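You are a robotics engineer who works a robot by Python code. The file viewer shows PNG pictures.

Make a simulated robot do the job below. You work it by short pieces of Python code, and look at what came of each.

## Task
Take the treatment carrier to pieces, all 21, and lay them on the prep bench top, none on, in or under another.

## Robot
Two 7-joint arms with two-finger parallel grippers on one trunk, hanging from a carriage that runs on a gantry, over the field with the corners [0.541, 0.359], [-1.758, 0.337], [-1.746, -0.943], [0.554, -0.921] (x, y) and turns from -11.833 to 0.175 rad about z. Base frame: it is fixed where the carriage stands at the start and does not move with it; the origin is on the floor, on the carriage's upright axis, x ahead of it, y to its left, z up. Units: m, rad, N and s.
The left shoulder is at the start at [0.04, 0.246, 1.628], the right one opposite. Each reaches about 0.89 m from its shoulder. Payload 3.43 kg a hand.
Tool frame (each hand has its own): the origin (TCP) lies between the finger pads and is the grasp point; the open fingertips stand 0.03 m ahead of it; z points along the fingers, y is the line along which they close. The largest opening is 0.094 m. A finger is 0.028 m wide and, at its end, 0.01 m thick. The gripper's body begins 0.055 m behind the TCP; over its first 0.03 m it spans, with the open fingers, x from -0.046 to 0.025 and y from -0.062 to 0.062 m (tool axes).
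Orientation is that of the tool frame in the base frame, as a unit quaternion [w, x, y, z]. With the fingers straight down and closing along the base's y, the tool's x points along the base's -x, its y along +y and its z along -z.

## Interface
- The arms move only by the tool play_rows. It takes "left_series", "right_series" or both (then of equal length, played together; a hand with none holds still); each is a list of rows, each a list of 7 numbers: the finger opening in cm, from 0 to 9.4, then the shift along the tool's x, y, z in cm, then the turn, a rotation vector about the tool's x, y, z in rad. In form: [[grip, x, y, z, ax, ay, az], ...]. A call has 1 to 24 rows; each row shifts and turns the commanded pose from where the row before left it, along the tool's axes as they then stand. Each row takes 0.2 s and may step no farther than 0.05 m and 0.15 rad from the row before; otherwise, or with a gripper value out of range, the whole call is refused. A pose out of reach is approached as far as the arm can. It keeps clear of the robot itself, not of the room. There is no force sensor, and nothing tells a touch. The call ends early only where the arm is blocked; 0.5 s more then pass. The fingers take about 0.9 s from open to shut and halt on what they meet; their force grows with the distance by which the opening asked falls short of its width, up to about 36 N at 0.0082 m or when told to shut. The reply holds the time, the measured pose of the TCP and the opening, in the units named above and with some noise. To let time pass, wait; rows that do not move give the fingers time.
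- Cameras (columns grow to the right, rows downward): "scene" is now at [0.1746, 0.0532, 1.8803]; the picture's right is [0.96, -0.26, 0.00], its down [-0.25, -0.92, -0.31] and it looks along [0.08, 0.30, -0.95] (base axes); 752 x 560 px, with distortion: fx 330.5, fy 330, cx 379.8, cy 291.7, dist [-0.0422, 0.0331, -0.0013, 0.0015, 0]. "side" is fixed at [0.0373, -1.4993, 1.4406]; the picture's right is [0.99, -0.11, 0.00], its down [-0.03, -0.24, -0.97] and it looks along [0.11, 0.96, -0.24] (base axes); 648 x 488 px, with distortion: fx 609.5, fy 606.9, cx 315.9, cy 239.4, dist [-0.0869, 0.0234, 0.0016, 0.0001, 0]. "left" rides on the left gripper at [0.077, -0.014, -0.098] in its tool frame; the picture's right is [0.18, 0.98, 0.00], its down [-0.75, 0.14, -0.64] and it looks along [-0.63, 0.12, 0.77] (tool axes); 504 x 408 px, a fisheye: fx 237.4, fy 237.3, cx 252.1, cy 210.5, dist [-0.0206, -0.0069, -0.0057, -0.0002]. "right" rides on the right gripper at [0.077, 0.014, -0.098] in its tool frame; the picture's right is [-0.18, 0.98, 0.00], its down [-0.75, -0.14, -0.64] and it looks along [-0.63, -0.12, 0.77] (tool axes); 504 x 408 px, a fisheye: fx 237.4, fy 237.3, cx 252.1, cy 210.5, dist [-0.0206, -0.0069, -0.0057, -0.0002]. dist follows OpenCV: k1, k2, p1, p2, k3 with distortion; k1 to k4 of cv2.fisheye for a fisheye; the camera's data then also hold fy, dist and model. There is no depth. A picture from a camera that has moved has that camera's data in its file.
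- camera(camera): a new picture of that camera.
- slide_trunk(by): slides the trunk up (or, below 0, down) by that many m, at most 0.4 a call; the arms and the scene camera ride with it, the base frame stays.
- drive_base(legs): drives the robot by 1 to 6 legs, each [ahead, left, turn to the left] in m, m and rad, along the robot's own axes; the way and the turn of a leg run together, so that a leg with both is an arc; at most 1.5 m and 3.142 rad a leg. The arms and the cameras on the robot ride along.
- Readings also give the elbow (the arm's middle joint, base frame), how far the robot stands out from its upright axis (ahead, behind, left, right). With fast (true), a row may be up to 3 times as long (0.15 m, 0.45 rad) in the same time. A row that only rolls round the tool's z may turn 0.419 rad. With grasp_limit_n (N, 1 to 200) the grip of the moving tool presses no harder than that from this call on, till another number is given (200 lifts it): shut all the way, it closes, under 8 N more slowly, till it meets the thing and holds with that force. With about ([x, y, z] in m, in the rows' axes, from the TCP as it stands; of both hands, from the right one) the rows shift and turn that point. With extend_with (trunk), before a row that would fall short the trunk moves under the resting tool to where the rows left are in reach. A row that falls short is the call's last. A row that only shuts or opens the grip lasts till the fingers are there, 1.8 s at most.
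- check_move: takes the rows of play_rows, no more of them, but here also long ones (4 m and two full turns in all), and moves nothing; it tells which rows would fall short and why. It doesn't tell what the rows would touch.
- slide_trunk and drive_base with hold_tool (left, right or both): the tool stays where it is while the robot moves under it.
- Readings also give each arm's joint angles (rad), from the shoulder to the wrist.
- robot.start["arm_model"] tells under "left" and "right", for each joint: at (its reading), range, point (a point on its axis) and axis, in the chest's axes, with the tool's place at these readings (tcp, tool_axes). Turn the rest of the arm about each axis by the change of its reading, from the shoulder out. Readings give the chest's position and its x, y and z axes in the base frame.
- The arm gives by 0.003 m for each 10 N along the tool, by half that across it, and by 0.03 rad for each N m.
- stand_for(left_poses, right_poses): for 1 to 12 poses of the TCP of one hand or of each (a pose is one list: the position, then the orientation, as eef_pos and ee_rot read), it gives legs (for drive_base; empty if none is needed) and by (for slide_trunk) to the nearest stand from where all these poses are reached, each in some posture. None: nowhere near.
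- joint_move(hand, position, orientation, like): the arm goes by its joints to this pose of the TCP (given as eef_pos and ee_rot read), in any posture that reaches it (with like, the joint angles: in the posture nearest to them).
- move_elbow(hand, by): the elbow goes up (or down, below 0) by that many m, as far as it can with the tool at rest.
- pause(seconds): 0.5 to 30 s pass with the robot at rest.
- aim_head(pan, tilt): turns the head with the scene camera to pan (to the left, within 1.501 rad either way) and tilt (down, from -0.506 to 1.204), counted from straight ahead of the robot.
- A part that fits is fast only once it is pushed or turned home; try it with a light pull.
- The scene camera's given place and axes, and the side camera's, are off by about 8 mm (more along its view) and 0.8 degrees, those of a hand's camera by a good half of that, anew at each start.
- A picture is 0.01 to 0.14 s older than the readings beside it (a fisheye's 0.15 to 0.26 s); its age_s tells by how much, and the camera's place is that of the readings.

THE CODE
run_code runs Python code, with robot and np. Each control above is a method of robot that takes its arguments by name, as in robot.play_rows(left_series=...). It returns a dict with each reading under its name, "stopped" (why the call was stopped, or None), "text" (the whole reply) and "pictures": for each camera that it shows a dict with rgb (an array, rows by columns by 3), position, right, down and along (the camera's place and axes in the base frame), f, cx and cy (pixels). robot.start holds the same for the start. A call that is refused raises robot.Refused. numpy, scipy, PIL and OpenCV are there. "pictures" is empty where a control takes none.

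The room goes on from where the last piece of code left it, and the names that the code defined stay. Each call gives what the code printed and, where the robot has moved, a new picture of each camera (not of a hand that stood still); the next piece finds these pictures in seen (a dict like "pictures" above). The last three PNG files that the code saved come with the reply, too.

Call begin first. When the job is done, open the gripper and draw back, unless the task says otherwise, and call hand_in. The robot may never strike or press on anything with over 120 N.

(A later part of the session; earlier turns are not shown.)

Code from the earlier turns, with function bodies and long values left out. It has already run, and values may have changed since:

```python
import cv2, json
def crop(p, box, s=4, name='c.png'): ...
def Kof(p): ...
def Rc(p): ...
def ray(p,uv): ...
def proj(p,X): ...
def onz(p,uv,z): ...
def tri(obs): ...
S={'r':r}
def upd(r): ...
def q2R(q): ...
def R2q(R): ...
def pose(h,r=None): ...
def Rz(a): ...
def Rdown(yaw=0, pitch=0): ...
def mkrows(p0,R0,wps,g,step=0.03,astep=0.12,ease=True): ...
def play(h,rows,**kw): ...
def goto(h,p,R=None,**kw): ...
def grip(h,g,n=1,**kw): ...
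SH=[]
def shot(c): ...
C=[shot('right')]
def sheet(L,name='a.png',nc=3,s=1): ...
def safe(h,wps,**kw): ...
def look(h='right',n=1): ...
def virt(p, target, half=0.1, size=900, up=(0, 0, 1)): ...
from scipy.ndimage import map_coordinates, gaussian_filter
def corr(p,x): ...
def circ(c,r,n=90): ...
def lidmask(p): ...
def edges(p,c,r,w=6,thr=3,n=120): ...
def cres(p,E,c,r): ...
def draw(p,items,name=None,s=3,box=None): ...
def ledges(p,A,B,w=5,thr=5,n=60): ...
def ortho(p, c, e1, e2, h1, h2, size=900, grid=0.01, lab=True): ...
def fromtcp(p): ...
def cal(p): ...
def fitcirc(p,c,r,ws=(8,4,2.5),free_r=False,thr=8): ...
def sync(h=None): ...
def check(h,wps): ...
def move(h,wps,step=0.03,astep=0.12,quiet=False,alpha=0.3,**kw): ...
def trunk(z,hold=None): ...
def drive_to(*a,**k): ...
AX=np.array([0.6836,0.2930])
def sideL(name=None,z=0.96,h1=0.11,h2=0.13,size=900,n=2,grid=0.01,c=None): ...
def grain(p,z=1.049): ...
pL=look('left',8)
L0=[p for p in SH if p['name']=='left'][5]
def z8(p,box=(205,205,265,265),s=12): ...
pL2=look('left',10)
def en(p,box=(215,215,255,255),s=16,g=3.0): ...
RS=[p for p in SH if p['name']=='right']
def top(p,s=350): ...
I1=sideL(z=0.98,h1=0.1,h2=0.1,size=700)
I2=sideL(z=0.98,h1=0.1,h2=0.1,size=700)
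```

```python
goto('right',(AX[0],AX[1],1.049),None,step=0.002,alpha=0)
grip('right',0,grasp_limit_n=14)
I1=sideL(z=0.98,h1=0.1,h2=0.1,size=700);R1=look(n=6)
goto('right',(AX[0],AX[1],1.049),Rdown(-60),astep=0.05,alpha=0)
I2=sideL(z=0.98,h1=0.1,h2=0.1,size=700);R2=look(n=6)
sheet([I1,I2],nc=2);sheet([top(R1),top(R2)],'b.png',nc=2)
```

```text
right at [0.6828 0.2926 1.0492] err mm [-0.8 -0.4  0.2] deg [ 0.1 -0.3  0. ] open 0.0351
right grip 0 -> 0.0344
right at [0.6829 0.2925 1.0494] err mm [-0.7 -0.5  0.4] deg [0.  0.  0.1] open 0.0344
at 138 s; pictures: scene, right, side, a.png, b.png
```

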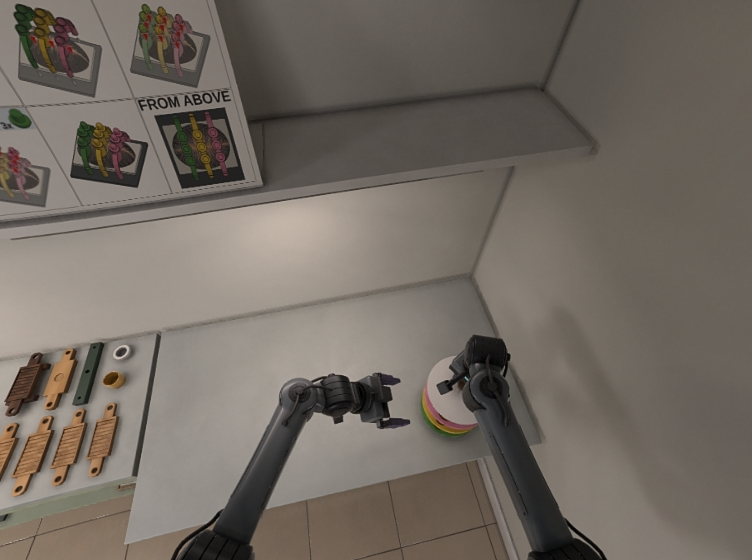

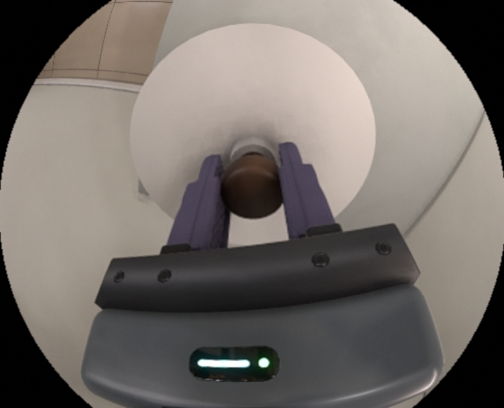

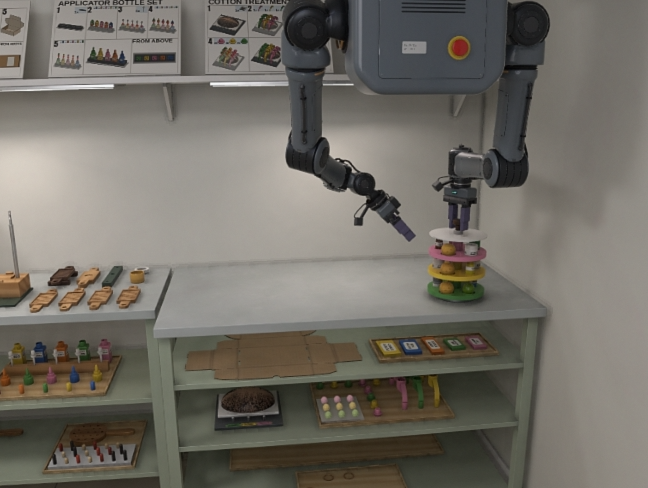

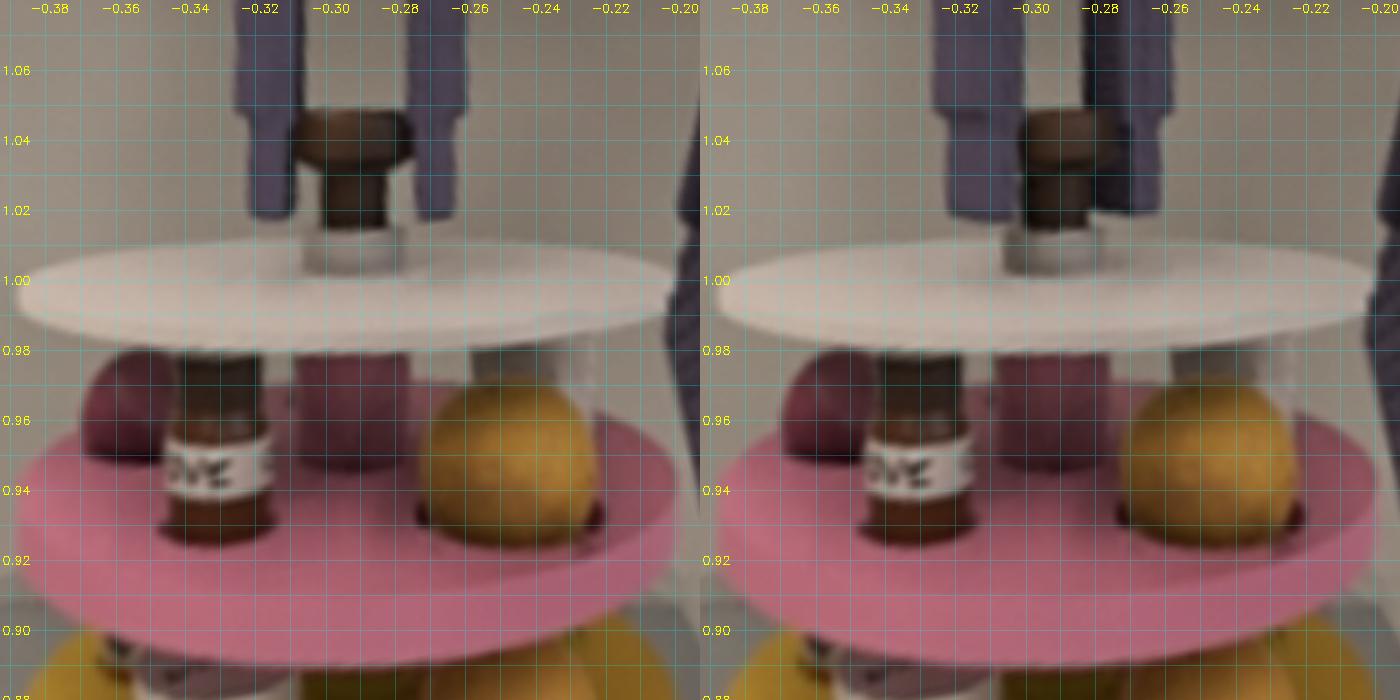

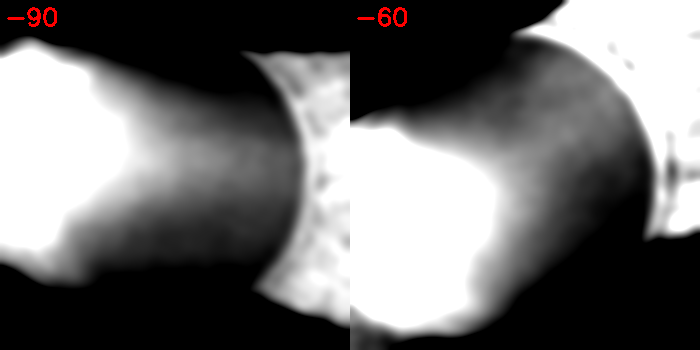

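```python
I1=sideL(z=0.93,h1=0.1,h2=0.15,size=900)
goto('right',(AX[0],AX[1],1.0535),None,step=0.002,alpha=0)
I2=sideL(z=0.93,h1=0.1,h2=0.15,size=900)
sheet([I1,I2],nc=2)
```

```text
right at [0.6838 0.2917 1.0487] err mm [ 0.2 -1.3 -4.8] deg [0.  0.  0.3] open 0.0344
at 140 s; pictures: scene, side, a.png
```

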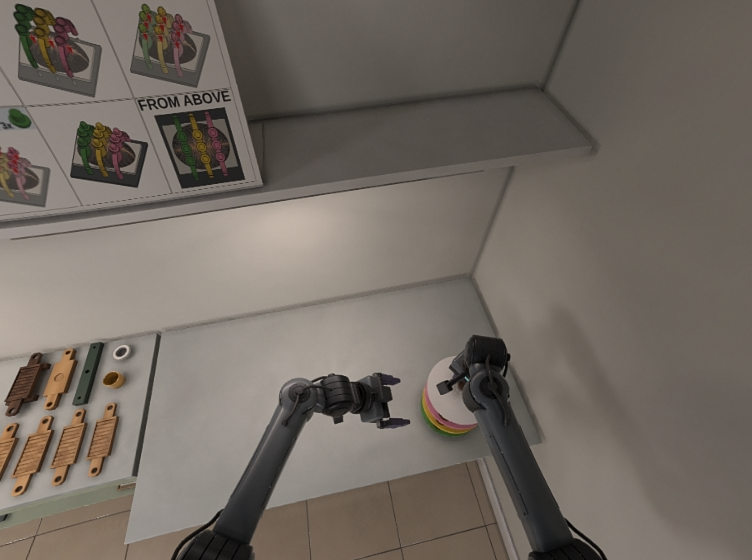

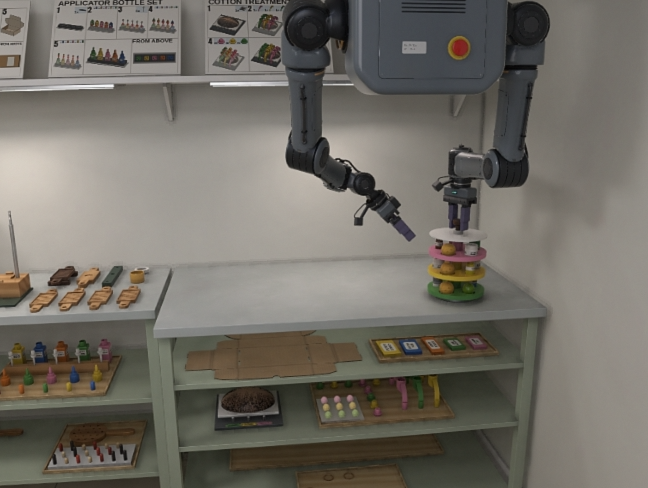

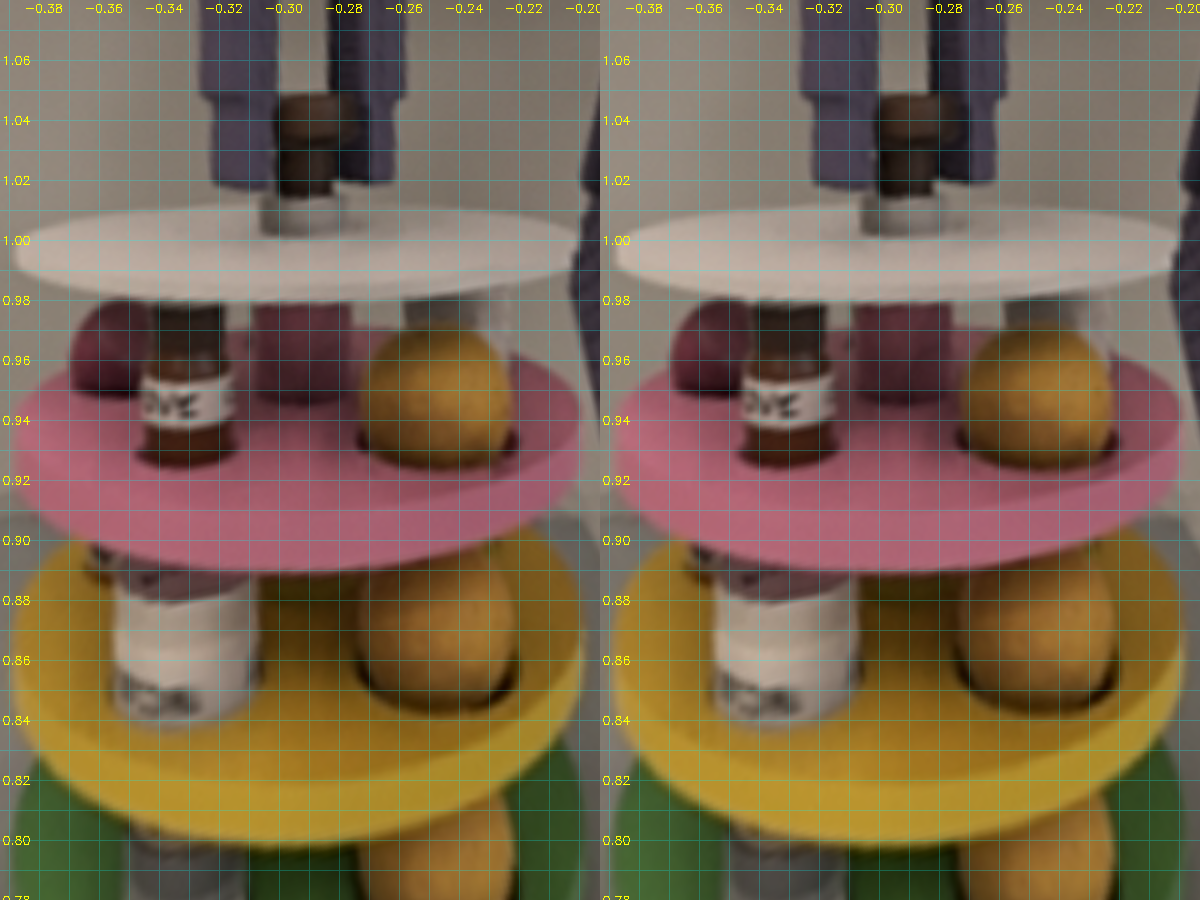

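```python
goto('right',(AX[0],AX[1],1.052),None,step=0.002,alpha=0)
L=[]
for yaw in (-30,0,30,60,90):
    goto('right',(AX[0],AX[1],1.052),Rdown(yaw),astep=0.05,alpha=0)
    L.append(sideL(z=0.99,h1=0.1,h2=0.08,size=500))
    if pose('right')[0][2]>1.0515: break
sheet(L,nc=3)
```

```text
right at [0.6838 0.2919 1.0486] err mm [ 0.2 -1.1 -3.4] deg [ 0.  -0.1  0.3] open 0.0344
right at [0.684  0.2918 1.0488] err mm [ 0.4 -1.2 -3.2] deg [-0.  -0.2  0. ] open 0.0344
right at [0.6841 0.2918 1.0489] err mm [ 0.5 -1.2 -3.1] deg [0.1 0.1 0. ] open 0.0344
right at [0.6842 0.2917 1.0492] err mm [ 0.6 -1.3 -2.8] deg [ 0.1 -0.2 -0. ] open 0.0344
right at [0.6844 0.2921 1.0504] err mm [ 0.8 -0.9 -1.6] deg [-0.1 -0.2 -0. ] open 0.0344
right at [0.6844 0.2922 1.0506] err mm [ 0.8 -0.8 -1.4] deg [-0.1 -0.2 -0.1] open 0.0344
at 158 s; pictures: scene, right, side, a.png
```

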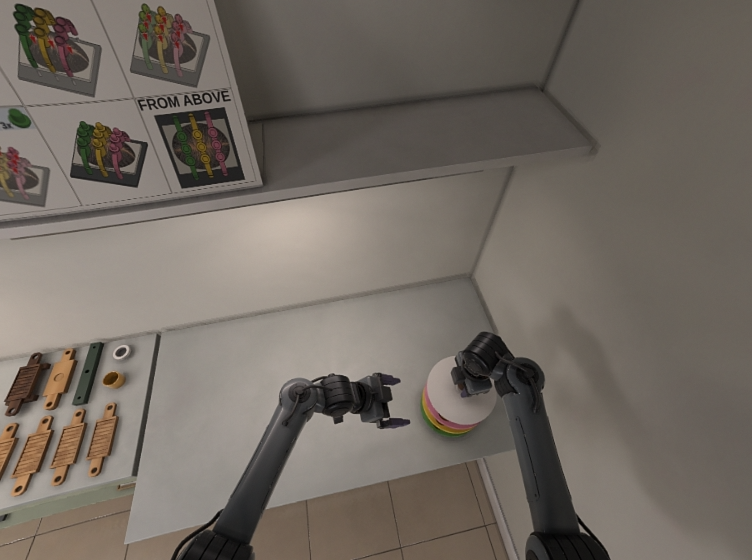

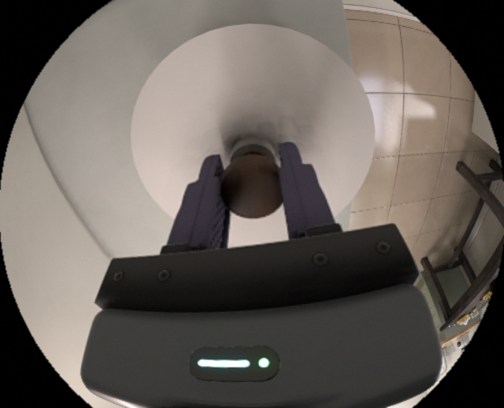

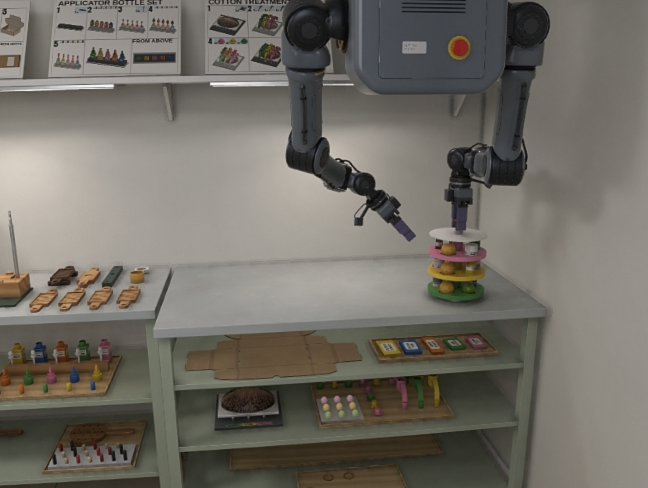

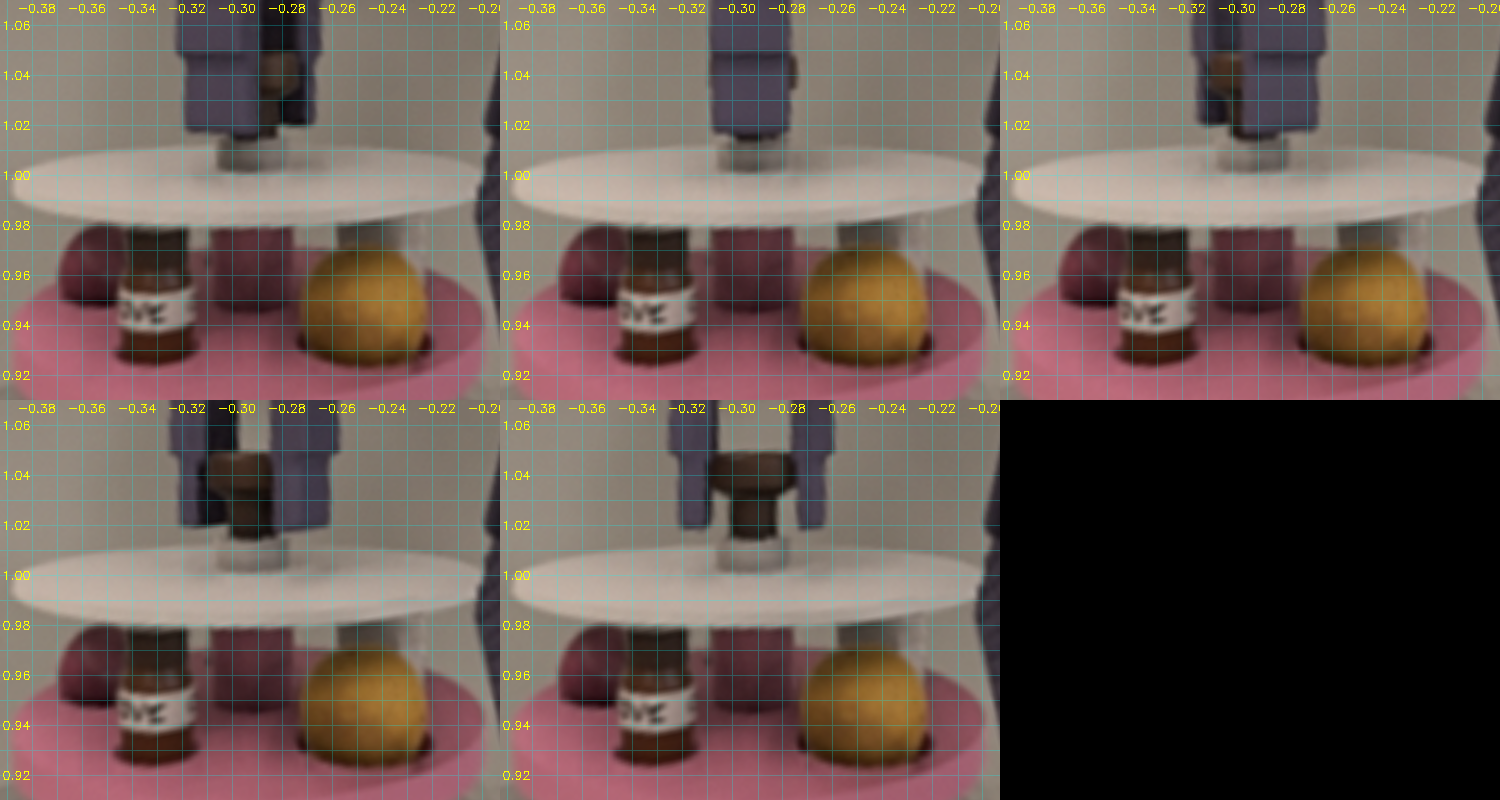

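```python
def prof(p): return p['rgb'][214:260,231:236].mean((1,2))
def kh(p):
    v=prof(p);i=np.where(v<80)[0];a,b=i[0],i[-1]
    return round(a-(80-v[a])/(v[a-1]-v[a]),2),round(b+(80-v[b])/(v[b+1]-v[b]),2)
pL3=look('left',6)
LS=[p for p in SH if p['name']=='left']
print([kh(p) for p in (L0,pL,pL2,pL3)]);print([kh(p) for p in LS[-14:]])
sheet([z8(pL),z8(pL3)],nc=2)
```

```text
[(np.float64(7.11), np.float64(34.63)), (np.float64(7.21), np.float64(34.45)), (np.float64(7.13), np.float64(34.52)), (np.float64(7.14), np.float64(35.07))]
Traceback (most recent call last):
  File "code35", line 8, in <module>
    print([kh(p) for p in (L0,pL,pL2,pL3)]);print([kh(p) for p in LS[-14:]])
                                                   ~~^^^
  File "code35", line 5, in kh
    return round(a-(80-v[a])/(v[a-1]-v[a]),2),round(b+(80-v[b])/(v[b+1]-v[b]),2)
                                                                 ~^^^^^
IndexError: index 46 is out of bounds for axis 0 with size 46
at 158 s; pictures: scene, side
```

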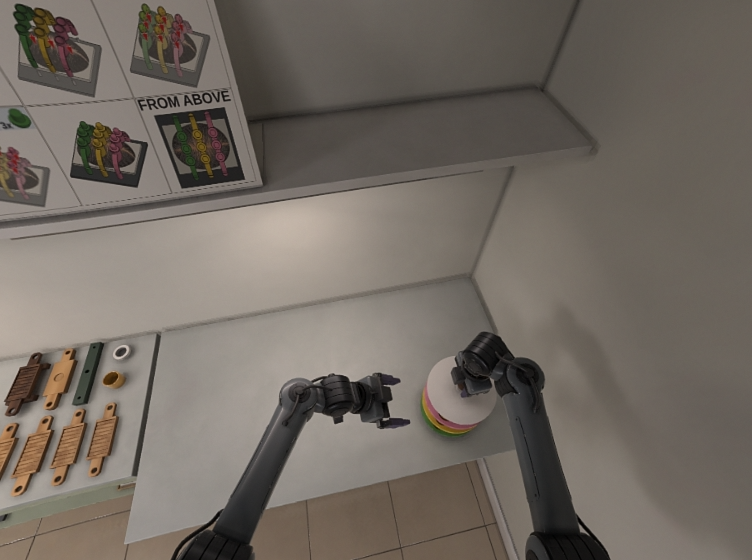

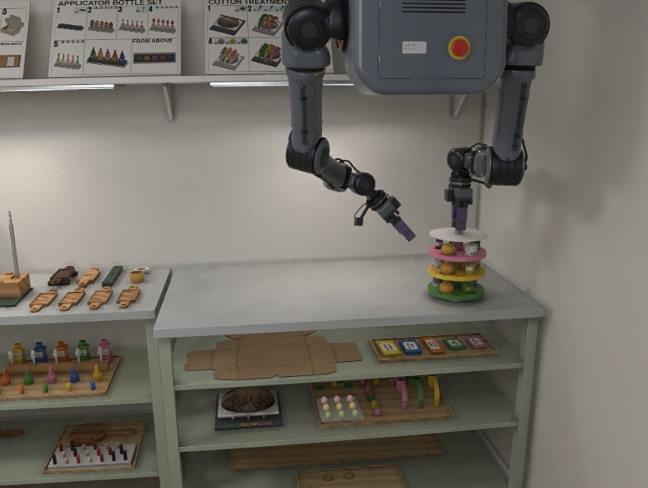

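```python
def kh(p):
    v=prof(p);a=np.where(v<80)[0][0];b=a+15+np.where(v[a+15:]>80)[0][0]-1
    return float(round(a-(80-v[a])/(v[a-1]-v[a]),2)),float(round(b+(80-v[b])/(v[b+1]-v[b]),2))
goto('right',(AX[0],AX[1],1.0498),None,step=0.002,alpha=0)
print(kh(look('left',6)))
grip('right',5.5)
print(kh(look('left',6)))
goto('right',(AX[0],AX[1],1.0498),Rdown(-90),astep=0.14)
print(kh(look('left',6)))
grip('right',0,grasp_limit_n=14)
print(kh(look('left',6)))
goto('right',(AX[0],AX[1],1.0503),Rdown(90),astep=0.1,alpha=0)
pL4=look('left',6);print(kh(pL4))
sheet([z8(pL3),z8(pL4)],nc=2)
```

```text
right at [0.6844 0.2922 1.0506] err mm [ 0.8 -0.8  0.8] deg [-0.  -0.2  0. ] open 0.0344
(6.97, 35.18)
right grip 5.5 -> 0.0557
(7.12, 35.11)
right at [0.6827 0.2929 1.0504] err mm [-0.9 -0.1  0.6] deg [ 0.  -0.1  0.3] open 0.0557
(7.08, 35.15)
right grip 0 -> 0.0345
(6.97, 35.25)
right at [0.6831 0.2933 1.0509] err mm [-0.5  0.3  0.6] deg [-0.1 -0.2 -0.1] open 0.0345
(7.2, 35.48)
at 177 s; pictures: scene, side, a.png
```

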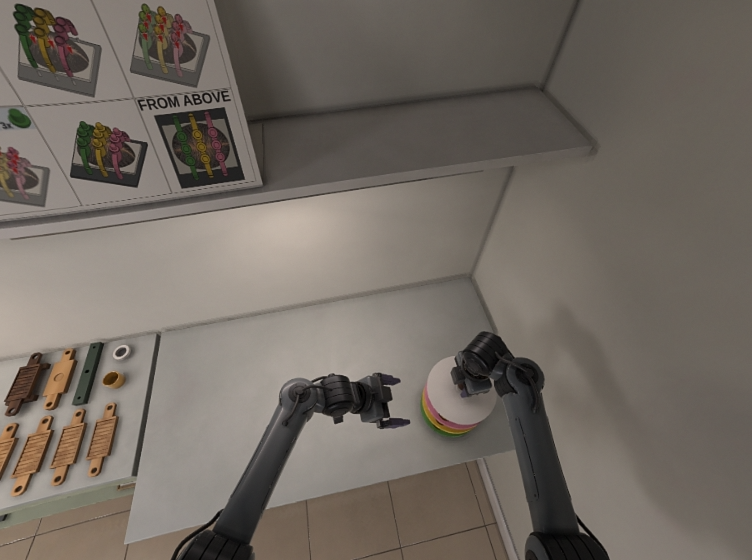

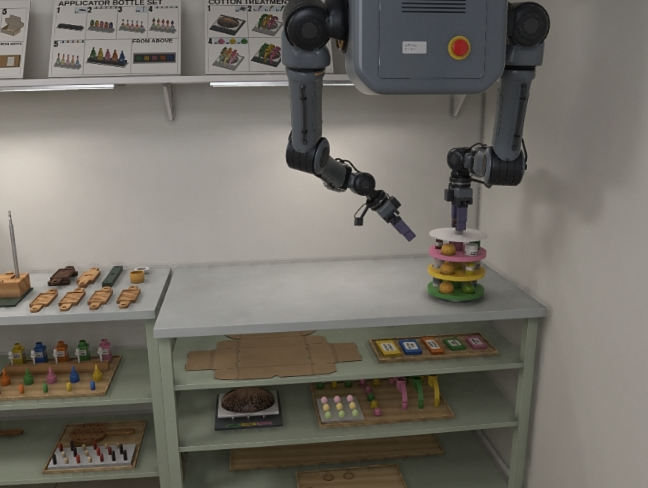

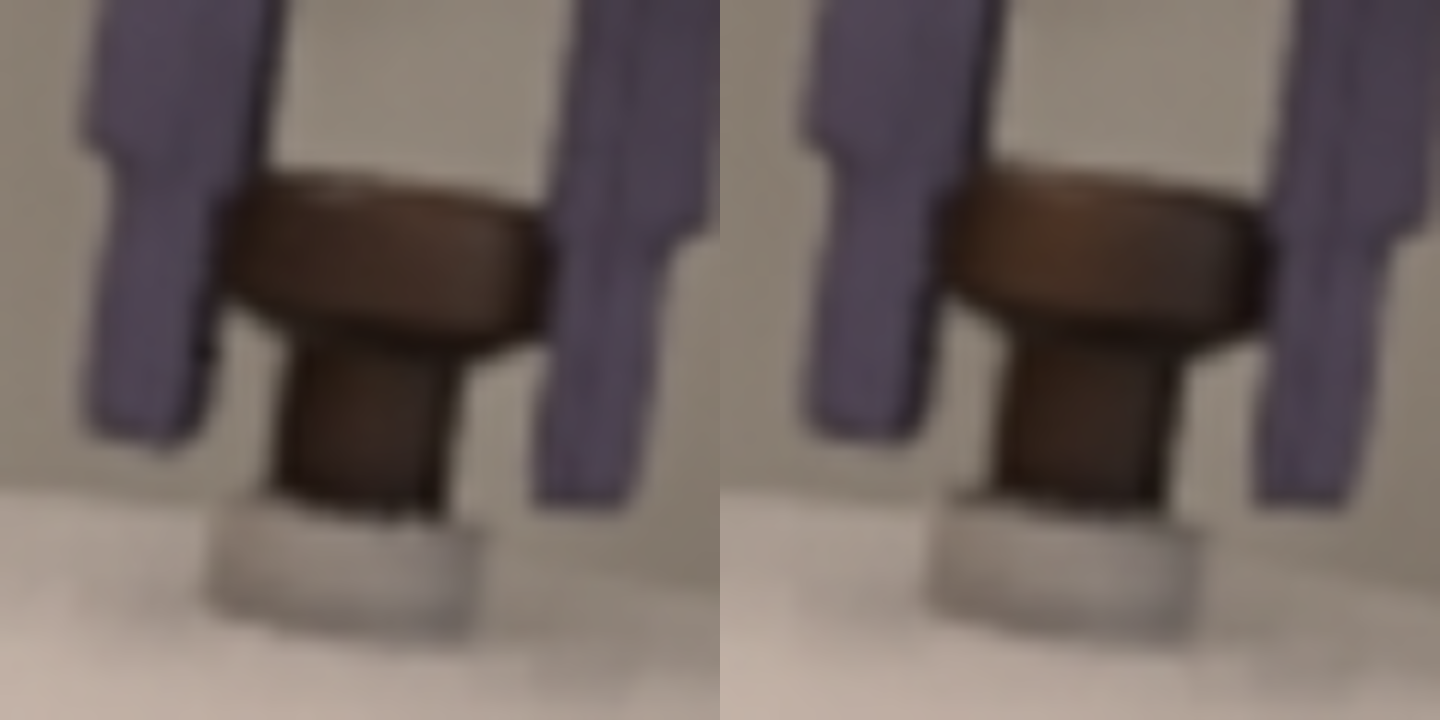

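```python
def pulltest(z,d=0.004):
    k0=kh(look('left',4))
    goto('right',(AX[0],AX[1],z+d),None,step=0.002,alpha=0,quiet=True)
    k1=kh(look('left',4));zz=pose('right')[0][2]
    free=k1[1]-k0[1]>1.2
    print('pull',k0,k1,round(zz-z,4),'FREE' if free else '')
    if not free: goto('right',(AX[0],AX[1],z),None,step=0.002,alpha=0,quiet=True)
    return free
def stroke(z,rise=0.0007):
    grip('right',5.5)
    goto('right',(AX[0],AX[1],z),Rdown(-90),astep=0.145,quiet=True)
    grip('right',0,grasp_limit_n=14)
    goto('right',(AX[0],AX[1],z+rise),Rdown(90),astep=0.12,alpha=0)
    return z+rise
zk=1.0503
free=pulltest(zk)
for i in range(2):
    if free: break
    zk=stroke(zk,0.0);free=pulltest(zk)
sheet([z8(pL4),z8([p for p in SH if p['name']=='left'][-1])],nc=2)
```

```text
right at [0.6831 0.2932 1.0509] err mm [-0.5  0.2 -3.4] deg [-0.1 -0.2  0.2] open 0.0345
pull (7.19, 35.52) (6.97, 35.25) 0.0006 
right grip 5.5 -> 0.0554
right grip 0 -> 0.0343
right at [0.6831 0.293  1.0497] err mm [-0.5  0.  -0.6] deg [-0.1 -0.1  0. ] open 0.0343
right at [0.6831 0.293  1.0497] err mm [-0.5  0.  -4.6] deg [-0.1 -0.1 -0.1] open 0.0345
pull (7.25, 36.1) (7.15, 35.82) -0.0006 
right grip 5.5 -> 0.0555
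right grip 0 -> 0.0346
right at [0.6828 0.2918 1.0491] err mm [-0.8 -1.2 -1.2] deg [-0.1  0.  22.8] open 0.0346
time: 209.0
left_eef_pos: [0.4992, 0.2897, 1.0293]
left_ee_rot: [0.356, 0.0, 0.934, -0.001]
left_opening: 0.0941
left_joint angles: [0.401, 0.009, -0.545, 0.979, -1.005, -0.534, -0.131]
left_elbow: [0.1885, 0.0431, 1.2933]
right_eef_pos: [0.6828, 0.2918, 1.0491]
right_ee_rot: [0.001, 0.98, 0.198, 0.0]
right_opening: 0.0346
right_joint angles: [0.237, -0.038, -0.141, 1.328, 1.463, -1.566, 2.995]
right_elbow: [0.6493, -0.0068, 1.2724]
right hand out of reach, approached as far as the arm can: row 2 (row 2: joint 5, 7 at its end (1 is at the shoulder); short by 0.001 m and 0.157 rad)
right joints allow a turn about the tool's z of: [0.0, -6.283]
trunk travel left (down, up): [-0.746, 0.035]
robot x, y, heading: [0.4181, -0.1554, 1.57]
stands out: [0.508, 0.094, 0.314, 0.364]
chest position: [0.4195, -0.1553, 1.5931]
chest axes: [[0.0024, 1.0, 0.0004], [-1.0, 0.0024, 0.0003], [0.0003, -0.0004, 1.0]]
head pan, tilt: [-0.202, 1.002]
Traceback (most recent call last):
  File "code37", line 20, in <module>
    zk=stroke(zk,0.0);free=pulltest(zk)
  File "code37", line 14, in stroke
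    goto('right',(AX[0],AX[1],z+rise),Rdown(90),astep=0.12,alpha=0)
    ~~~~^^^^^^^^^^^^^^^^^^^^^^^^^^^^^^^^^^^^^^^^^^^^^^^^^^^^^^^^^^^
  File "code8", line 49, in goto
    def goto(h,p,R=None,**kw): return move(h,[(p,R)],**kw)
                                      ~~~~^^^^^^^^^^^^^^^^
  File "code19", line 19, in move
    sync(h);print(r['text']);raise RuntimeError('stopped: '+str(r['stopped']))
                             ^^^^^^^^^^^^^^^^^^^^^^^^^^^^^^^^^^^^^^^^^^^^^^^^^
RuntimeError: stopped: None
at 209 s; pictures: scene, right, side
```

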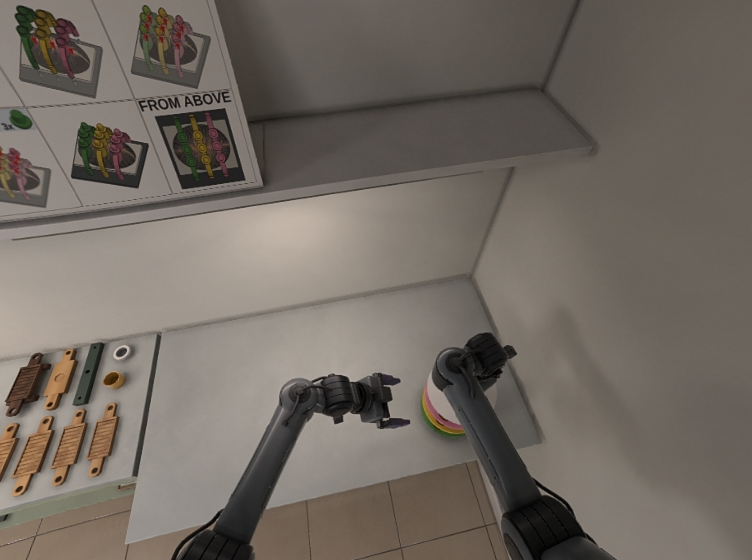

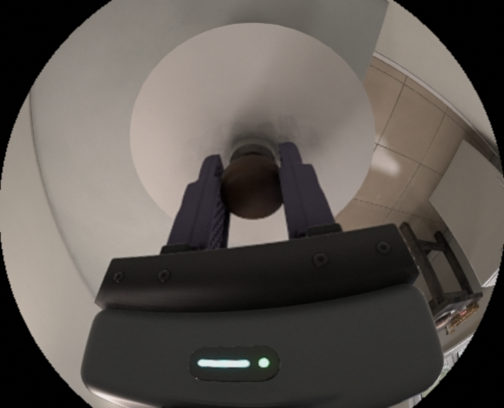

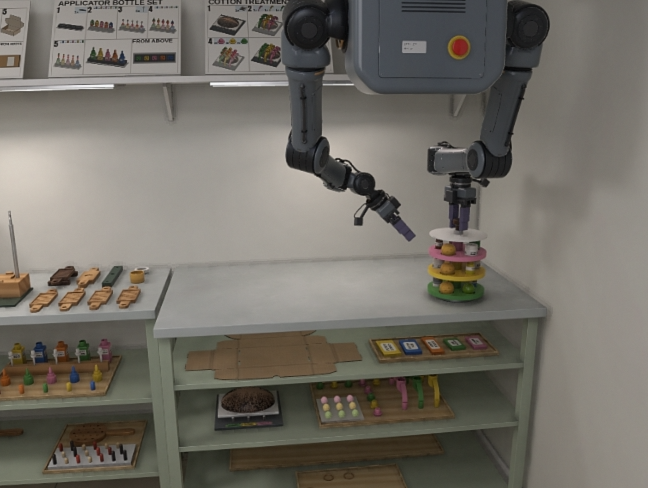

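```python
print(kh(look('left',4)))
zk=1.0495
def turn(h,p,y0,y1,z1=None,astep=0.12,**kw):
    n=int(np.ceil(abs(y1-y0)/100));z1=p[2] if z1 is None else z1
    wps=[((p[0],p[1],p[2]+(z1-p[2])*(i+1)/n),Rdown(y0+(y1-y0)*(i+1)/n)) for i in range(n)]
    return move(h,wps,astep=astep,**kw)
turn('right',(AX[0],AX[1],zk),-247,-90,zk+0.0005,alpha=0)
print(kh(look('left',4)))
turn('right',(AX[0],AX[1],zk+0.0005),-90,90,zk+0.0012,alpha=0);zk+=0.0012
print(kh(look('left',4)),S['r']['right_joint angles'])
```

```text
(7.09, 35.76)
right at [0.6842 0.2928 1.0507] err mm [ 0.6 -0.2  0.7] deg [-0.1  0.1 -0.1] open 0.0346
(7.54, 36.02)
right at [0.6839 0.2926 1.0507] err mm [ 0.3 -0.4 -0. ] deg [ 0.1 -0.  -0.2] open 0.0346
(7.48, 36.65) [0.182, 0.012, 0.255, 1.407, -1.234, -1.606, -0.59]
at 224 s; pictures: scene, right, side
```

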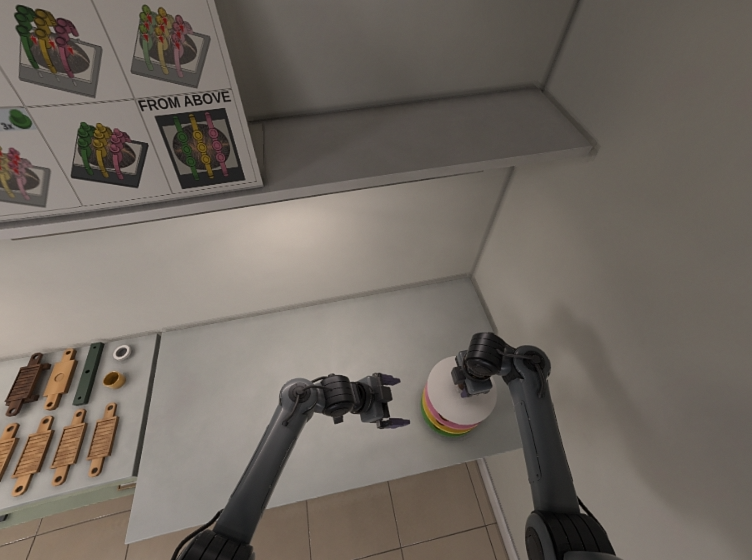

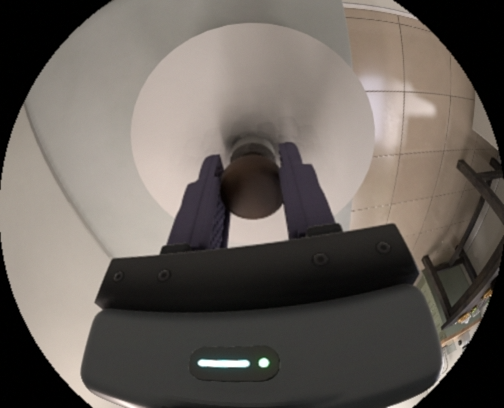

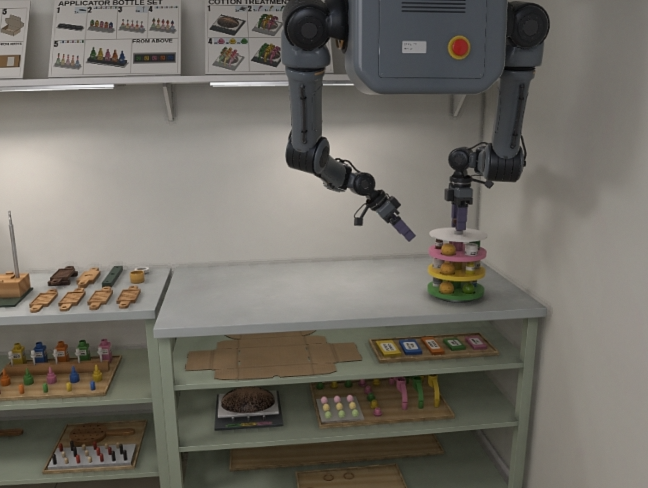

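```python
def stroke(z):
    grip('right',5.5)
    turn('right',(AX[0],AX[1],z),90,-180,astep=0.145,quiet=True)
    grip('right',0,grasp_limit_n=12)
    turn('right',(AX[0],AX[1],z),-180,90,z+0.001,alpha=0)
    return z+0.001
free=pulltest(zk,0.003)
for i in range(3):
    if free: break
    zk=stroke(zk);free=pulltest(zk,0.003)
sheet([z8(pL4),z8([p for p in SH if p['name']=='left'][-1])],nc=2)
```

```text
pull (7.49, 36.59) (7.51, 36.51) 0.0001 
right grip 5.5 -> 0.0548
right grip 0 -> 0.0348
right at [0.6844 0.2923 1.0515] err mm [ 0.8 -0.7 -0.2] deg [-0.1  0.2 -0.1] open 0.0348
right at [0.6844 0.2923 1.0515] err mm [ 0.8 -0.7 -3.2] deg [-0.2  0.2 -0.1] open 0.0348
pull (7.64, 37.44) (7.7, 37.47) -0.0002 
right grip 5.5 -> 0.0546
right grip 0 -> 0.0348
right at [0.6841 0.2919 1.0508] err mm [ 0.5 -1.1 -1.9] deg [ 0.1 -0.2 -0.3] open 0.0348
right at [0.6842 0.2915 1.051 ] err mm [ 0.6 -1.5 -4.7] deg [-0.  -0.1 -0.3] open 0.0348
pull (7.44, 38.5) (7.5, 38.31) -0.0017 
right grip 5.5 -> 0.0548
right grip 0 -> 0.0346
right at [0.6844 0.2923 1.0515] err mm [ 0.8 -0.7 -2.2] deg [-0.  -0.2 -0.3] open 0.0346
pull (8.16, 39.1) (9.16, 41.3) 0.0018 FREE
at 297 s; pictures: scene, right, side, a.png
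```

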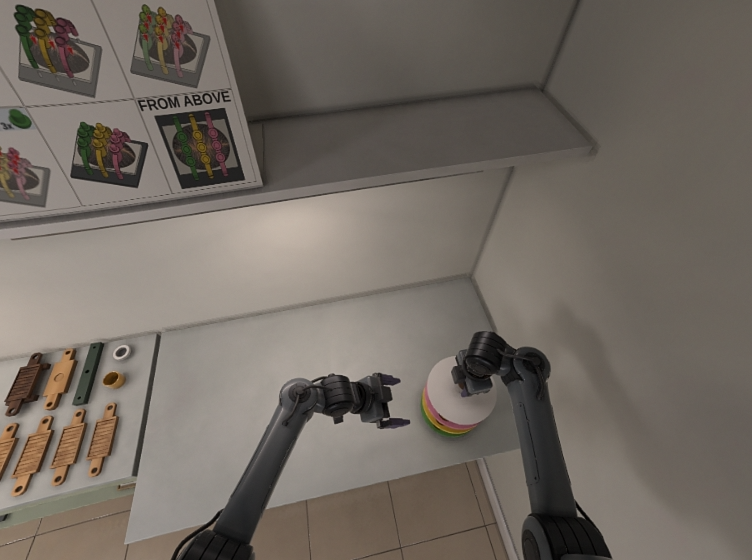

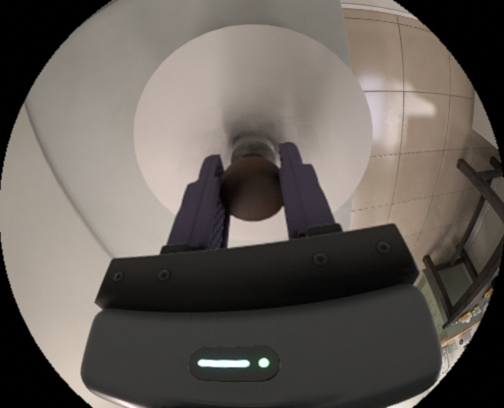

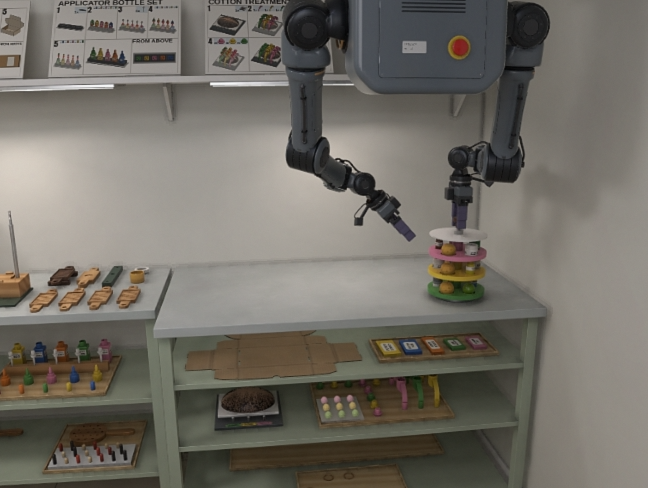

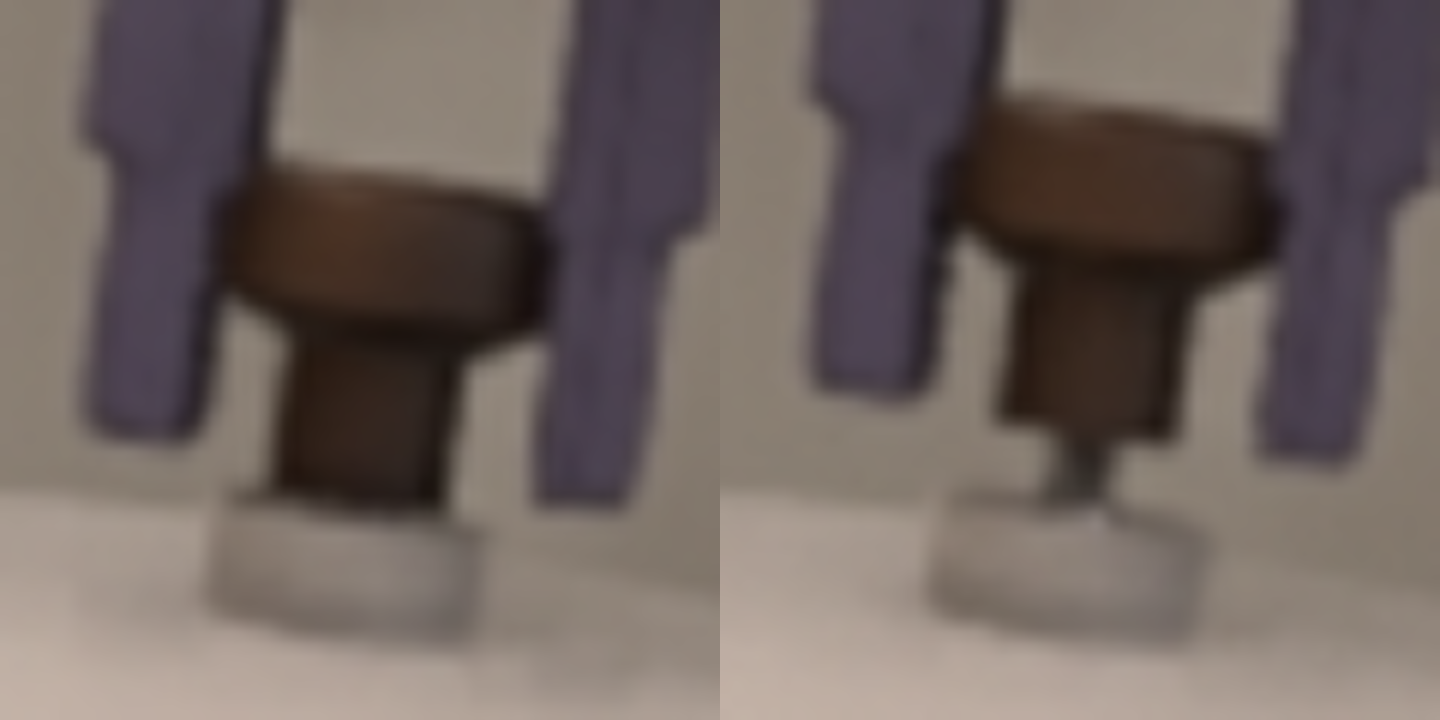

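```python
goto('right',(AX[0],AX[1],1.068),None,step=0.003,alpha=0)
I1=sideL(z=1.03,h1=0.06,h2=0.06,size=700,n=4)
if abs(pose('right')[0][2]-1.068)<0.0035:
    goto('right',(AX[0],AX[1],1.085),None,step=0.005)
I2=sideL(z=1.03,h1=0.06,h2=0.06,size=700,n=4)
sheet([I1,I2],nc=2)
```

```text
right at [0.685  0.2911 1.065 ] err mm [ 1.4 -1.9 -3. ] deg [ 0.1 -0.2 -0.5] open 0.0346
right at [0.6853 0.2928 1.0838] err mm [ 1.7 -0.2 -1.2] deg [ 0.1 -0.1 -0.5] open 0.0346
at 301 s; pictures: scene, right, side, a.png
```

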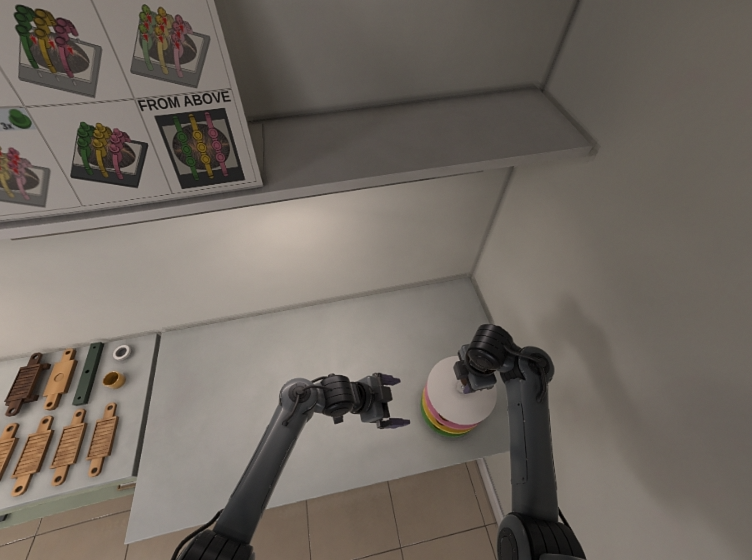

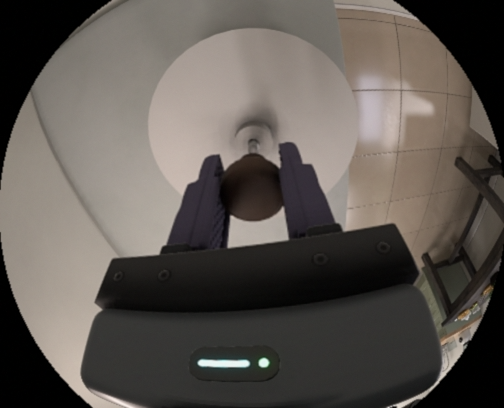

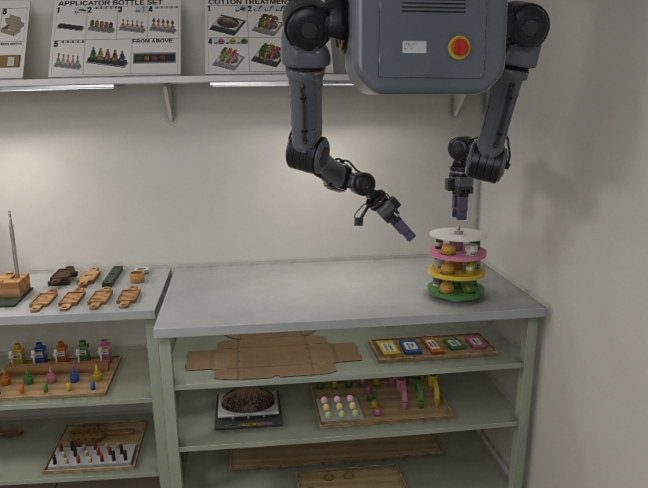

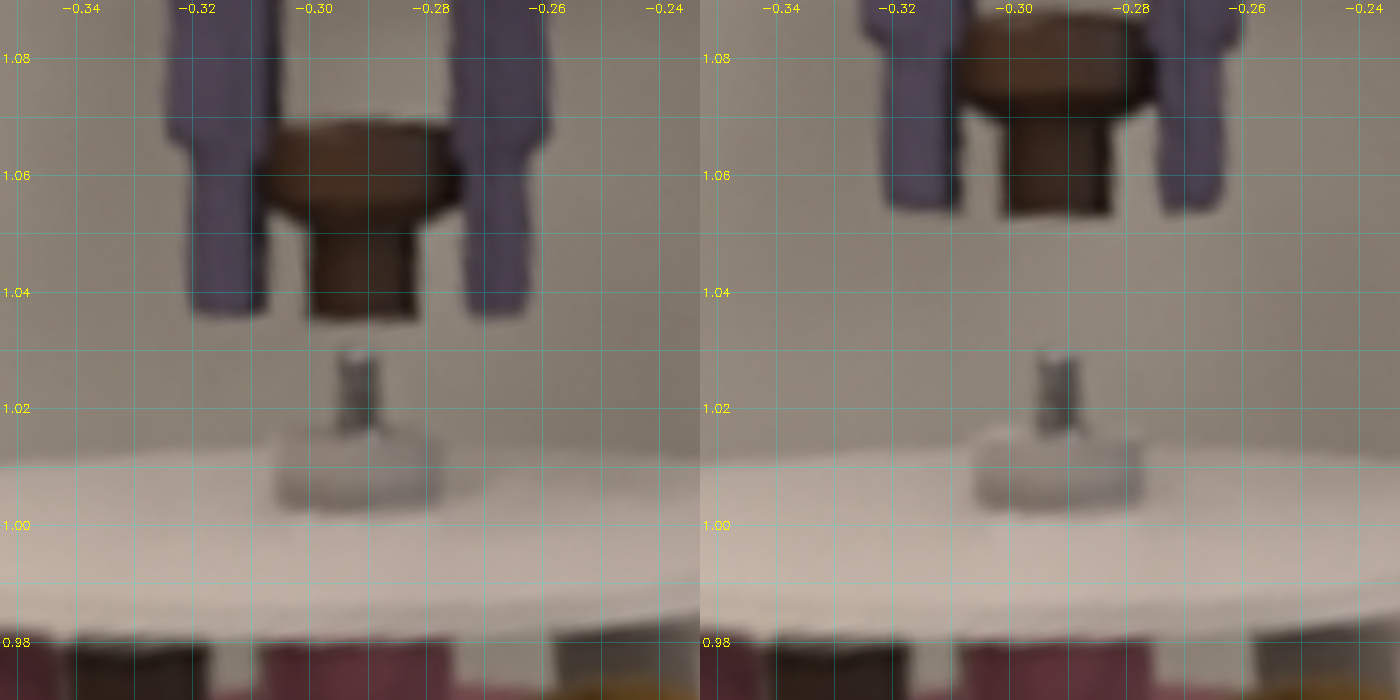

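```python
sc=seen['scene'];sd=seen['side']
print('shelf corner',tri([(sc,(596,152)),(sd,(505,78))]))
print('bench FL',tri([(sc,(125,543)),(sd,(154,330))]),onz(sc,(125,543),0.797))
print('bench BL',tri([(sc,(161,332)),(sd,(172,267))]),onz(sc,(161,332),0.797))
print('bench BR',onz(sc,(471,275),0.797))
print('rod top', onz(sd,(10,211),1.0),onz(sd,(10,211),1.05))
print(S['r']['text'])
```

```text
shelf corner (array([0.9164, 0.5242, 1.4905]), [array([-9.4,  3.5]), array([ 3.7, -2.6])])
bench FL (array([-0.2396,  0.1227,  0.7826]), [array([-0.8,  0.1]), array([0.5, 0.2])]) [-0.2289  0.122   0.797 ]
bench BL (array([-0.2563,  0.7521,  0.7768]), [array([-3.1, -0.3]), array([2.3, 1.3])]) [-0.2321  0.7358  0.797 ]
bench BR [0.9442 0.7484 0.797 ]
rod top [-0.8718  0.8294  1.    ] [-0.7686  0.5651  1.05  ]
time: 301.0
left_eef_pos: [0.5015, 0.2887, 1.03]
left_ee_rot: [0.356, 0.0, 0.934, -0.001]
left_opening: 0.0941
left_joint angles: [0.401, 0.009, -0.545, 0.979, -1.005, -0.536, -0.129]
left_elbow: [0.188, 0.0412, 1.293]
right_eef_pos: [0.6852, 0.2928, 1.0837]
right_ee_rot: [-0.001, 1.0, -0.004, 0.001]
right_opening: 0.0346
right_joint angles: [0.194, -0.129, 0.408, 1.517, -1.218, -1.78, -0.737]
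right_elbow: [0.6344, -0.0251, 1.2678]
trunk travel left (down, up): [-0.746, 0.035]
robot x, y, heading: [0.4181, -0.1554, 1.57]
stands out: [0.508, 0.094, 0.314, 0.378]
chest position: [0.4203, -0.1563, 1.5937]
chest axes: [[0.0025, 1.0, 0.0], [-1.0, 0.0025, 0.0], [0.0, 0.0, 1.0]]
head pan, tilt: [-0.202, 1.002]
at 301 s; pictures: none, as the robot has not moved
```

```python
sync()
turn('right',(AX[0],AX[1],1.08),90,-90)
REL=np.array([0.266,0.44])   # right TCP relative to the base at the working stand
def stand(x,y):
    r=drive_to(x-REL[0],y-REL[1])
    if r['stopped']: raise RuntimeError(r['stopped'])
    return r
stand(0.50,0.44)
safe('right',[((0.50,0.44,0.98),Rdown(-90))])
trunk(1.50)
safe('right',[((0.50,0.44,0.85),Rdown(-90))],step=0.015)
safe('left',[((0.32,0.44,0.88),Rdown(-90,35))])
I1=sideL('a.png',z=0.83,h1=0.07,h2=0.06,c=(0.50,0.44),n=3)
print(S['r']['text'])
```

```text
right at [0.6828 0.2932 1.0799] err mm [-0.8  0.2 -0.1] deg [0.1 0.1 0.2] open 0.0346
base [0.2313, -0.0075, 1.568] None
right at [0.4994 0.441  0.9813] err mm [-0.6  1.   1.3] deg [-0.   0.1 -0.3] open 0.0346
chest [0.2312, -0.0043, 1.4999] None []
right at [0.499  0.4411 0.8481] err mm [-1.   1.1 -1.9] deg [-0.1  0.1  0.1] open 0.0346
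left at [0.3214 0.4396 0.8809] err mm [ 1.4 -0.4  0.9] deg [ 0.  -0.3 -0.1] open 0.0941
time: 316.0
left_eef_pos: [0.3218, 0.4397, 0.8812]
left_ee_rot: [0.3, 0.001, 0.954, 0.001]
left_opening: 0.0941
left_joint angles: [0.464, -0.068, -0.644, 0.733, -0.826, -0.524, -0.258]
left_elbow: [0.0284, 0.209, 1.2106]
right_eef_pos: [0.4991, 0.4413, 0.8484]
right_ee_rot: [-0.001, -0.001, 1.0, -0.001]
right_opening: 0.0346
right_joint angles: [0.11, -0.038, 0.082, 1.194, 0.166, -1.297, 1.33]
right_elbow: [0.4671, 0.1051, 1.1649]
trunk travel left (down, up): [-0.653, 0.128]
robot x, y, heading: [0.2309, -0.0072, 1.568]
stands out: [0.505, 0.094, 0.311, 0.316]
chest position: [0.2312, -0.0044, 1.4999]
chest axes: [[0.001, 1.0, 0.0], [-1.0, 0.001, 0.0], [0.0, 0.0, 1.0]]
head pan, tilt: [-0.202, 1.002]
at 316 s; pictures: scene, right, left, side, a.png
```

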